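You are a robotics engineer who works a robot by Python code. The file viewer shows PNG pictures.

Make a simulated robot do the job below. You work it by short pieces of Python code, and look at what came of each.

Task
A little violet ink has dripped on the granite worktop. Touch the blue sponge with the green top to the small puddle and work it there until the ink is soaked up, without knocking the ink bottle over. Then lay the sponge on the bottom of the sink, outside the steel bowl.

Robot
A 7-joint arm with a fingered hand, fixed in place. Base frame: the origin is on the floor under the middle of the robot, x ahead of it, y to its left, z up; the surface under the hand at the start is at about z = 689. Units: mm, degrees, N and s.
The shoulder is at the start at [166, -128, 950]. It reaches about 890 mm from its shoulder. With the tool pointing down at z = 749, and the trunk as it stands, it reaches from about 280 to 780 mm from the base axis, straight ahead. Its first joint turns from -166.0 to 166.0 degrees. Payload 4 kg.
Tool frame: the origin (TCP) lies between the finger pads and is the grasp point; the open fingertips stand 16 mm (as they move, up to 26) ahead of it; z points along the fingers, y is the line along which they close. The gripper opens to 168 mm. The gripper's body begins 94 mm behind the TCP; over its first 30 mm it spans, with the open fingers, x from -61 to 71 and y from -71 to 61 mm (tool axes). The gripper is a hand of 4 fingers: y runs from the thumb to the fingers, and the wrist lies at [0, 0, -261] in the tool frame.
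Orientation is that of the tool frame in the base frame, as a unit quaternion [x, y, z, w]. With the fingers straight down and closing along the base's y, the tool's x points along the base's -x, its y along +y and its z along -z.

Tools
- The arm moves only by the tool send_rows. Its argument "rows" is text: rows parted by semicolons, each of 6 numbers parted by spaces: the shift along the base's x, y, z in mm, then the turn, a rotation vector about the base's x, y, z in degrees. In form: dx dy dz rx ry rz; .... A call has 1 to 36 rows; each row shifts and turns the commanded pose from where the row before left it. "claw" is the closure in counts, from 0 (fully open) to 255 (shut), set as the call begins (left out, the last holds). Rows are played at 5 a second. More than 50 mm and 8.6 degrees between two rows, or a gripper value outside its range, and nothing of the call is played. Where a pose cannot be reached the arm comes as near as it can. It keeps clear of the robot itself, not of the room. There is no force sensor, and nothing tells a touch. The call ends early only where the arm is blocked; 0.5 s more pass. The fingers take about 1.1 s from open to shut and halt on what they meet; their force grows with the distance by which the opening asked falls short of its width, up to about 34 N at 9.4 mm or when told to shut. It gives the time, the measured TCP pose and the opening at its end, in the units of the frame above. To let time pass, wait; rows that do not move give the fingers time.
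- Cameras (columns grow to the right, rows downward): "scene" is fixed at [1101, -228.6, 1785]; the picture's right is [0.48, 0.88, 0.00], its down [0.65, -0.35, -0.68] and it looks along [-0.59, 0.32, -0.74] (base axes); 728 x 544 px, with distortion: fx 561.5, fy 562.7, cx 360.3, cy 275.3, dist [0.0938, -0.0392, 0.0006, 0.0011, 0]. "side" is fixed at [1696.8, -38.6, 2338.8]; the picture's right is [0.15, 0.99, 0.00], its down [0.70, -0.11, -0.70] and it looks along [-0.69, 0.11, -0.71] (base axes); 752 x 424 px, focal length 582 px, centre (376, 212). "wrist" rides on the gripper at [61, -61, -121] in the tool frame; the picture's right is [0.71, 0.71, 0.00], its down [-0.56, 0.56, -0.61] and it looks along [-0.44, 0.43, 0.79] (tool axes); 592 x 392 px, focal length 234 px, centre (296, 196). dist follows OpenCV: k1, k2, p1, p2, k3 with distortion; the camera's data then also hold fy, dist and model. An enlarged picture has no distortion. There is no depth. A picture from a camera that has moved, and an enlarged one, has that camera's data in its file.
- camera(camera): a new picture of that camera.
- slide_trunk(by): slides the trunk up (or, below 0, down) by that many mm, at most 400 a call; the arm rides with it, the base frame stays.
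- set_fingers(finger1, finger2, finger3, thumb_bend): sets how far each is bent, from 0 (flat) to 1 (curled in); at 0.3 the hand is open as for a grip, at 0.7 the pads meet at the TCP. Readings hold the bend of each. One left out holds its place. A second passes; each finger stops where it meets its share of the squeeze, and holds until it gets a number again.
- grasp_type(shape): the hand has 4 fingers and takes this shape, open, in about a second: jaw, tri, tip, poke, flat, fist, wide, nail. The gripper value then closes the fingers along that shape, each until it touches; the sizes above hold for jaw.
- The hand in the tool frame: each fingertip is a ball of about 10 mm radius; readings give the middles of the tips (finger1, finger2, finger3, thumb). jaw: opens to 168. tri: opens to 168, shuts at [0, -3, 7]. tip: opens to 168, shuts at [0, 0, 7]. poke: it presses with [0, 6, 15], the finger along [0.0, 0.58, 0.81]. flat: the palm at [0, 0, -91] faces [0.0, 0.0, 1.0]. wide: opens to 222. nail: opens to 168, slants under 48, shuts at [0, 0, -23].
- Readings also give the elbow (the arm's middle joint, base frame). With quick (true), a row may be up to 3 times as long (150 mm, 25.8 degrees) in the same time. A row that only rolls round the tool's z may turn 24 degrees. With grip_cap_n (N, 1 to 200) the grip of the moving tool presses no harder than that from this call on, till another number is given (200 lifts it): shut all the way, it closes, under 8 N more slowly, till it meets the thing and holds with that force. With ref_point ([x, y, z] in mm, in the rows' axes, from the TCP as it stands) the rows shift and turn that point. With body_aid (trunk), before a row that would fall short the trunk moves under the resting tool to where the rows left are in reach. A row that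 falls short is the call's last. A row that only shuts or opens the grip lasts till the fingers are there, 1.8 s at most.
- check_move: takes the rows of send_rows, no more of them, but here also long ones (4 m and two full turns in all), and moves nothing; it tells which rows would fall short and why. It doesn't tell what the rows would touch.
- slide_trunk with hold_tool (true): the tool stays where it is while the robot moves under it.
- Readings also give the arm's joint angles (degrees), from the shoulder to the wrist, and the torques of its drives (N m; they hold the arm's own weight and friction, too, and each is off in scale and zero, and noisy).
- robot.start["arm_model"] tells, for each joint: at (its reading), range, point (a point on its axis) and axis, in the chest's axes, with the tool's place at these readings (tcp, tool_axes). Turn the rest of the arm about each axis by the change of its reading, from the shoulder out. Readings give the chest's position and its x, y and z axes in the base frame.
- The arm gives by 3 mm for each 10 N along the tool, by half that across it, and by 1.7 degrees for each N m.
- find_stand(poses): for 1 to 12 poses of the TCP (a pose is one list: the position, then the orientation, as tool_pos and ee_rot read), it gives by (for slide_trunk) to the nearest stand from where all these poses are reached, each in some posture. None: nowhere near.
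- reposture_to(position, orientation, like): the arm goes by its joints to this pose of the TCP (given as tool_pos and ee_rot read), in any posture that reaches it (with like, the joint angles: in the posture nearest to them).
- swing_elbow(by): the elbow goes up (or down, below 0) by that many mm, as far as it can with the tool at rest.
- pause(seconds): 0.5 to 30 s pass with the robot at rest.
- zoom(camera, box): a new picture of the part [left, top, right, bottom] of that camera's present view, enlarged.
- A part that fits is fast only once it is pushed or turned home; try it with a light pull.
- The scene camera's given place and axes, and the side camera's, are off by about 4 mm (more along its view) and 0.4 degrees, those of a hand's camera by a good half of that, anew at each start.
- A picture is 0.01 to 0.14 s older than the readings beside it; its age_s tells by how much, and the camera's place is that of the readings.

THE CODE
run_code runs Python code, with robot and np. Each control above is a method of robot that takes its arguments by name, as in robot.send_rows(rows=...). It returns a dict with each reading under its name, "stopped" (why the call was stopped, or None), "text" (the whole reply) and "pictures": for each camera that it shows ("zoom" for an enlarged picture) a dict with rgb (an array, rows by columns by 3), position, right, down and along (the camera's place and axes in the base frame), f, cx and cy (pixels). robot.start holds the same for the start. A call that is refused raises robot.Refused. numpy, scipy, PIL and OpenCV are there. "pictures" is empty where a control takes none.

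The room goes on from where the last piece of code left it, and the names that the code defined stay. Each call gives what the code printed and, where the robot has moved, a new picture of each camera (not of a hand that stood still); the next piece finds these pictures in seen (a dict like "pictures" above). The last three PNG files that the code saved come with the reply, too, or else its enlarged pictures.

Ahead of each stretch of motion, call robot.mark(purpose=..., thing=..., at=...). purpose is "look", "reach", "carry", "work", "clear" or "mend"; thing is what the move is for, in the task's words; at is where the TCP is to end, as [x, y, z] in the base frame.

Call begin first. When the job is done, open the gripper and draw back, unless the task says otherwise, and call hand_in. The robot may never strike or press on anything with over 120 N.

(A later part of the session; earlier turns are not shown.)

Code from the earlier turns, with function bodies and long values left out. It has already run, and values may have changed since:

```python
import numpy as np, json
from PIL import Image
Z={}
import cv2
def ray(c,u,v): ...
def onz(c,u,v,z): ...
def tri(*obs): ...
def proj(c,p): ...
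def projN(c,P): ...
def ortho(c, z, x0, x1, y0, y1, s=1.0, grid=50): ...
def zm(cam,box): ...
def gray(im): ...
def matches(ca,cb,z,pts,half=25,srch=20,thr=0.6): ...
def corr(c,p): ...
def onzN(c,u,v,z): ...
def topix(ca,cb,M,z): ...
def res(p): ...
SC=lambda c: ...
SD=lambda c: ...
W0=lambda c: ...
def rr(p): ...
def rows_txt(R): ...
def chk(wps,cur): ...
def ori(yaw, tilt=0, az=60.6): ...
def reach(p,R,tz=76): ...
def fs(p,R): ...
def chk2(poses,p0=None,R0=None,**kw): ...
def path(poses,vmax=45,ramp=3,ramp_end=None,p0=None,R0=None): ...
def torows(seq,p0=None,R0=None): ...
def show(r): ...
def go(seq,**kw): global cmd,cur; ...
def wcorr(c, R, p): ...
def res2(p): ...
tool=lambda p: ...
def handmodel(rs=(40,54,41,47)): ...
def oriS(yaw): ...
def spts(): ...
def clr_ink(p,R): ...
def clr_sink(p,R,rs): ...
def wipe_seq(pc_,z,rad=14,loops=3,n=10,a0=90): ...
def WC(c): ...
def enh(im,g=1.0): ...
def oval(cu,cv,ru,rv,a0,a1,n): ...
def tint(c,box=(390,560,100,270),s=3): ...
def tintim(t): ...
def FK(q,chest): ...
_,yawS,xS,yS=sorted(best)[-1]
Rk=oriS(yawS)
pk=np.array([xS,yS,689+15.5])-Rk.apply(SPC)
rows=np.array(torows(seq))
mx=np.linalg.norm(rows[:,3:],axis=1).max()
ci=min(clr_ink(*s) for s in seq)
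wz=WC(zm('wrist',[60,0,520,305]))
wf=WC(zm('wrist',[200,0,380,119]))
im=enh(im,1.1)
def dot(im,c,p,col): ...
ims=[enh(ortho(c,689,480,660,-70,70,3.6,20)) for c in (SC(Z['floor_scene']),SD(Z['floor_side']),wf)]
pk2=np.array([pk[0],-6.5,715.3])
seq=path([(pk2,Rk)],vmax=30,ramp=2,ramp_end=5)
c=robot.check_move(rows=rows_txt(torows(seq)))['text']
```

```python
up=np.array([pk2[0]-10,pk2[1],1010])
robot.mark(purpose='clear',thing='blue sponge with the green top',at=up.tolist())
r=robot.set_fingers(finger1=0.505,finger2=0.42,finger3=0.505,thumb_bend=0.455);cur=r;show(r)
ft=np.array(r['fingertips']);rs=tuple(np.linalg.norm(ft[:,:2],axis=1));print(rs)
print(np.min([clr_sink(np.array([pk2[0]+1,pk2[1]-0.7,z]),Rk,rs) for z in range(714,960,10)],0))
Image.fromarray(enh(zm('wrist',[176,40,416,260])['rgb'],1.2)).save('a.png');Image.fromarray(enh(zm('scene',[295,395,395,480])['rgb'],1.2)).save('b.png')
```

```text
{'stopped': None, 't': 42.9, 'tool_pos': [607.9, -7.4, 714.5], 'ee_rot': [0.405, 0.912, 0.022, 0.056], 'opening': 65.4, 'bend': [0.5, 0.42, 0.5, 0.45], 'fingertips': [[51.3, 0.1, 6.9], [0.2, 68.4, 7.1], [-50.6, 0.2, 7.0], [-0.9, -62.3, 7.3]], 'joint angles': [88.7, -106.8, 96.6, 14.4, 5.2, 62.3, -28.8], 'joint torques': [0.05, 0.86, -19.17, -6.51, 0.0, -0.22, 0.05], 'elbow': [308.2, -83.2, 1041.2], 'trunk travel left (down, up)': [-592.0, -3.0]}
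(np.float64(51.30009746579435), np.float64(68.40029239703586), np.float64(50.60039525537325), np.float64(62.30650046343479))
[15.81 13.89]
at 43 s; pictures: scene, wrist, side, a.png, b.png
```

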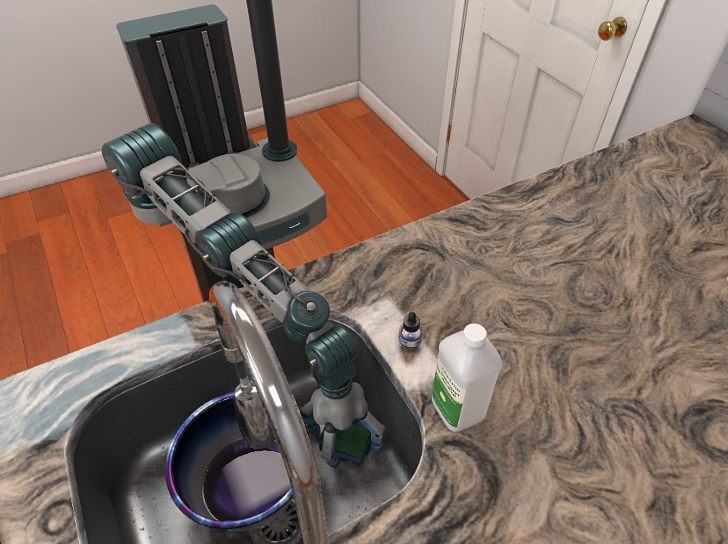

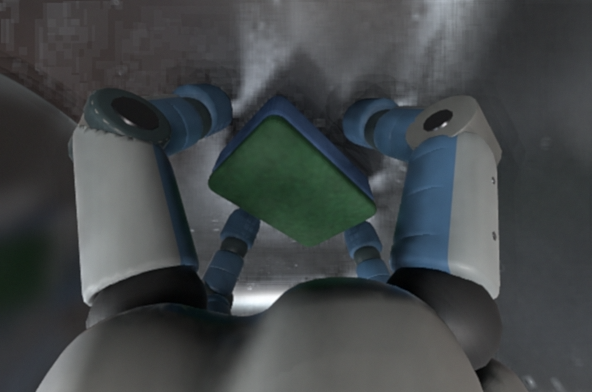

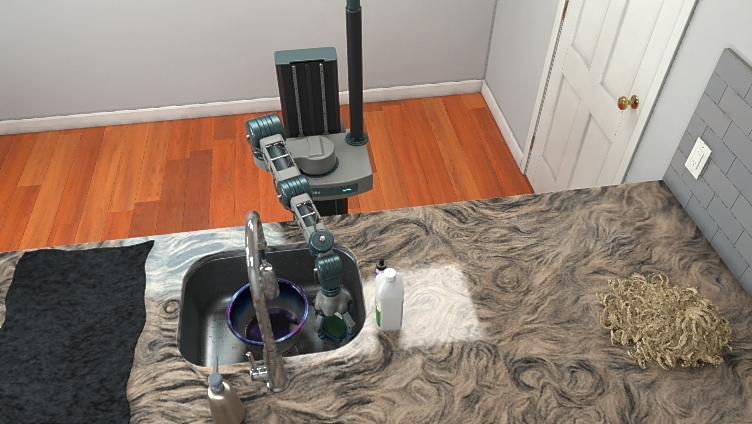

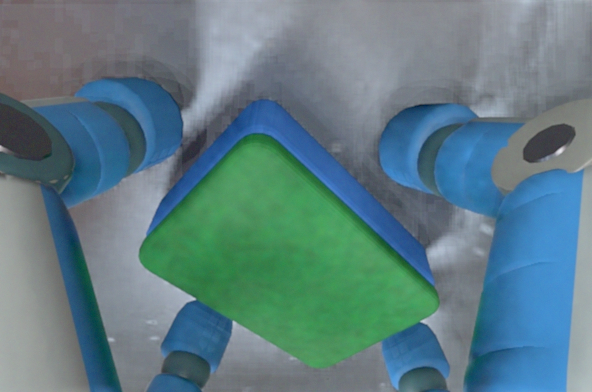

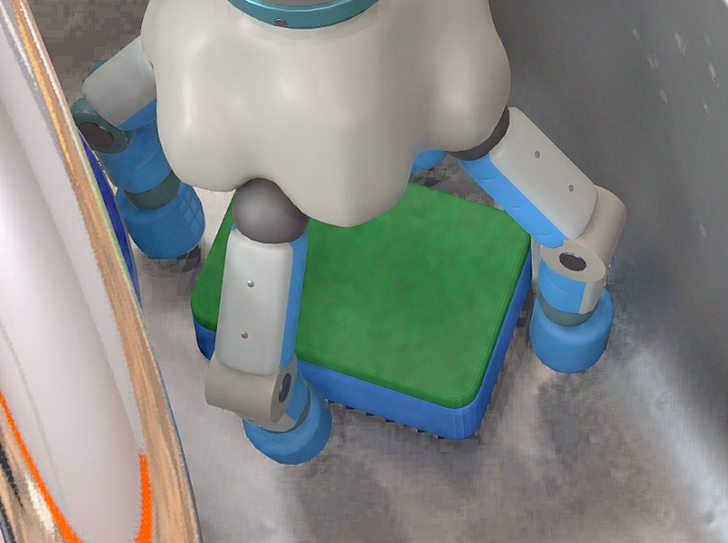

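```python
p1=np.array([pk2[0],pk2[1],935.]);p2=np.array([545,-10,1060.])
s1=path([(p1,Rk)],vmax=36,ramp=3,ramp_end=1.5)
s2=path([([595,-7,990],Rk),(p2,Rk)],vmax=40,ramp=1.2,ramp_end=3,p0=p1,R0=Rk)
c=robot.check_move(rows=rows_txt(torows(s1+s2)))['text'];print(len(s1),len(s2),c)
if c.startswith('every'):
    robot.mark(purpose='clear',thing='blue sponge with the green top',at=p2.tolist())
    r=go(s1)
    if r['stopped'] is None and np.linalg.norm(np.array(r['tool_pos'])-p1)<8:
        r=go(s2,claw=0)
    Z['e_sc']=zm('scene',[265,350,435,544]);Z['e_sd']=zm('side',[285,270,385,360]);Z['e_ink']=zm('scene',[340,265,470,362])
```

```text
8 6 every row is in reach
fingertips at the last pose, as now bent (base frame): [[512.0, 27.0, 1048.0], [596.0, 35.0, 1058.0], [580.0, -49.0, 1057.0], [501.0, -53.0, 1047.0]]
{'stopped': None, 't': 45.0, 'tool_pos': [607.1, -7.1, 933.5], 'ee_rot': [0.405, 0.912, 0.022, 0.057], 'opening': 65.4, 'bend': [0.5, 0.42, 0.5, 0.45], 'fingertips': [[51.3, 0.1, 6.9], [0.2, 68.4, 7.1], [-50.6, 0.2, 7.0], [-0.9, -62.3, 7.3]], 'joint angles': [90.3, -109.6, 66.6, 26.0, 15.5, 80.6, -38.3], 'joint torques': [-0.1, 1.02, -19.27, -6.33, 0.1, -0.24, -0.01], 'elbow': [300.5, -82.1, 1173.2], 'trunk travel left (down, up)': [-592.0, -3.0]}
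pos err [ 0.62 -0.6  -1.5 ] rot err [-0.25  0.    0.09]
{'stopped': None, 't': 47.2, 'tool_pos': [546.0, -11.8, 1059.3], 'ee_rot': [0.404, 0.913, 0.022, 0.056], 'opening': 167.7, 'bend': [0.3, 0.3, 0.3, 0.3], 'fingertips': [[93.1, 0.4, 7.1], [0.1, 94.7, 6.5], [-93.9, -0.6, 7.6], [-0.6, -93.8, 7.2]], 'joint angles': [87.1, -110.7, 39.2, 50.1, 28.4, 83.7, -47.1], 'joint torques': [-0.25, 0.89, -16.47, -6.25, 0.08, -0.18, -0.02], 'elbow': [247.1, -84.9, 1279.8], 'trunk travel left (down, up)': [-582.0, 7.0]}
pos err [ 1.  -1.8 -0.7] rot err [-0.21  0.11  0.25]
at 47 s; pictures: scene, wrist, side, 140_zoom.png, 141_zoom.png, 142_zoom.png
```

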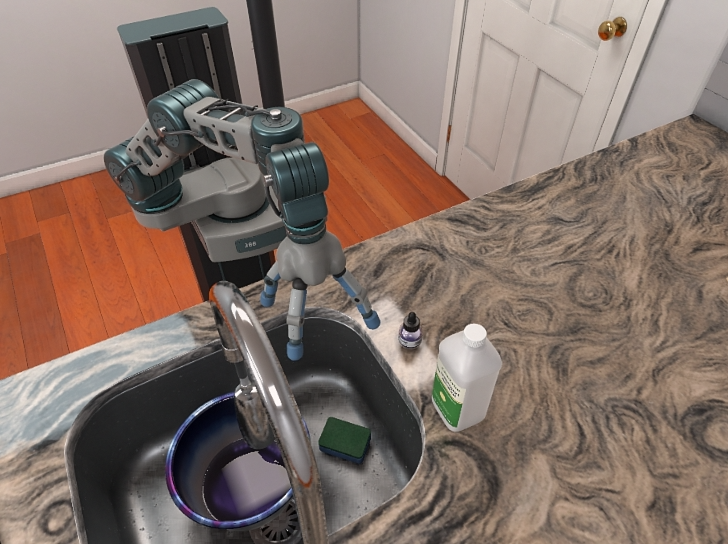

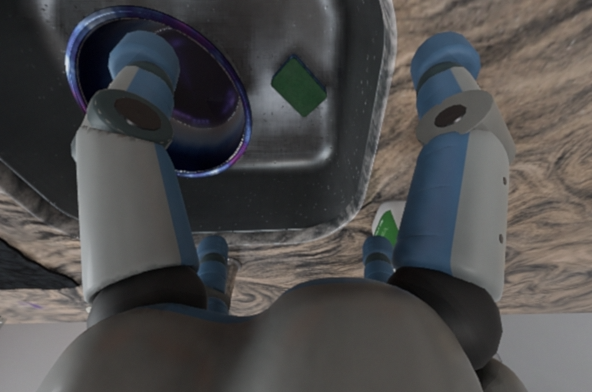

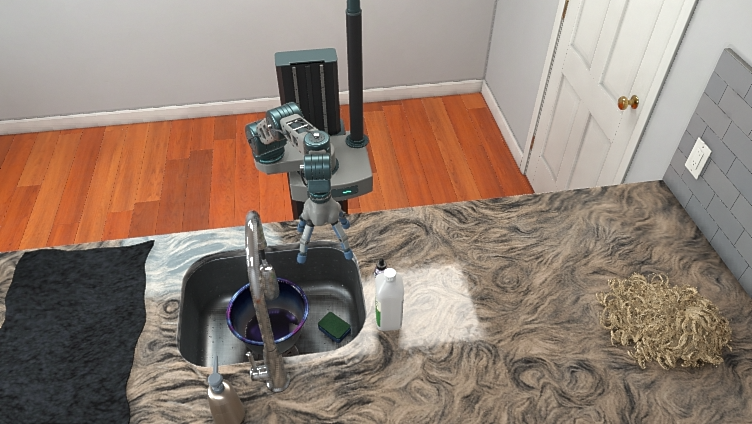

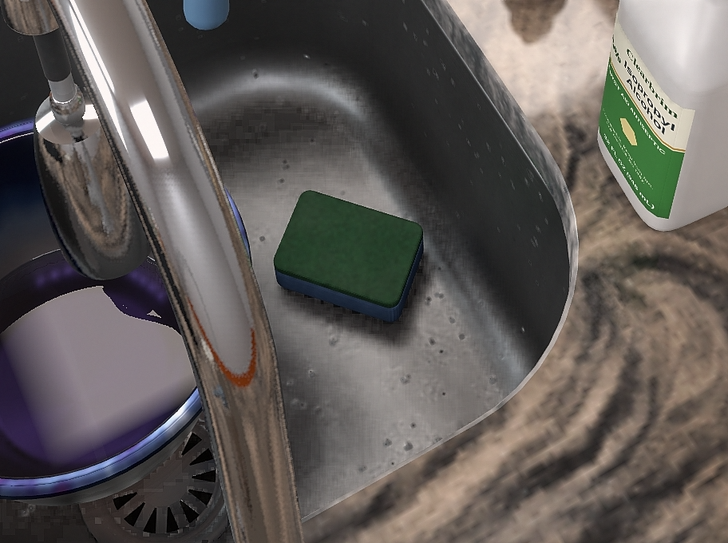

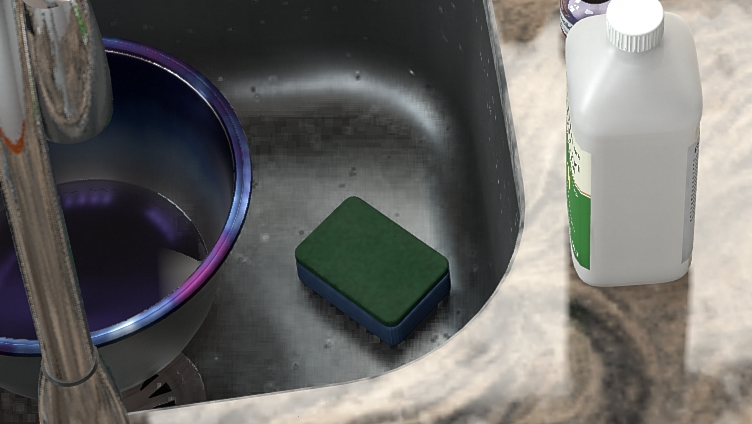

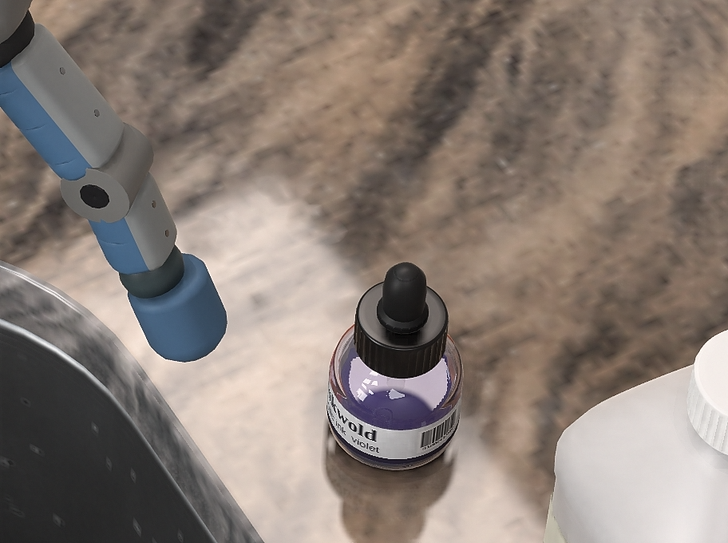

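Request:
hand_in()

```text
Handed in.
```

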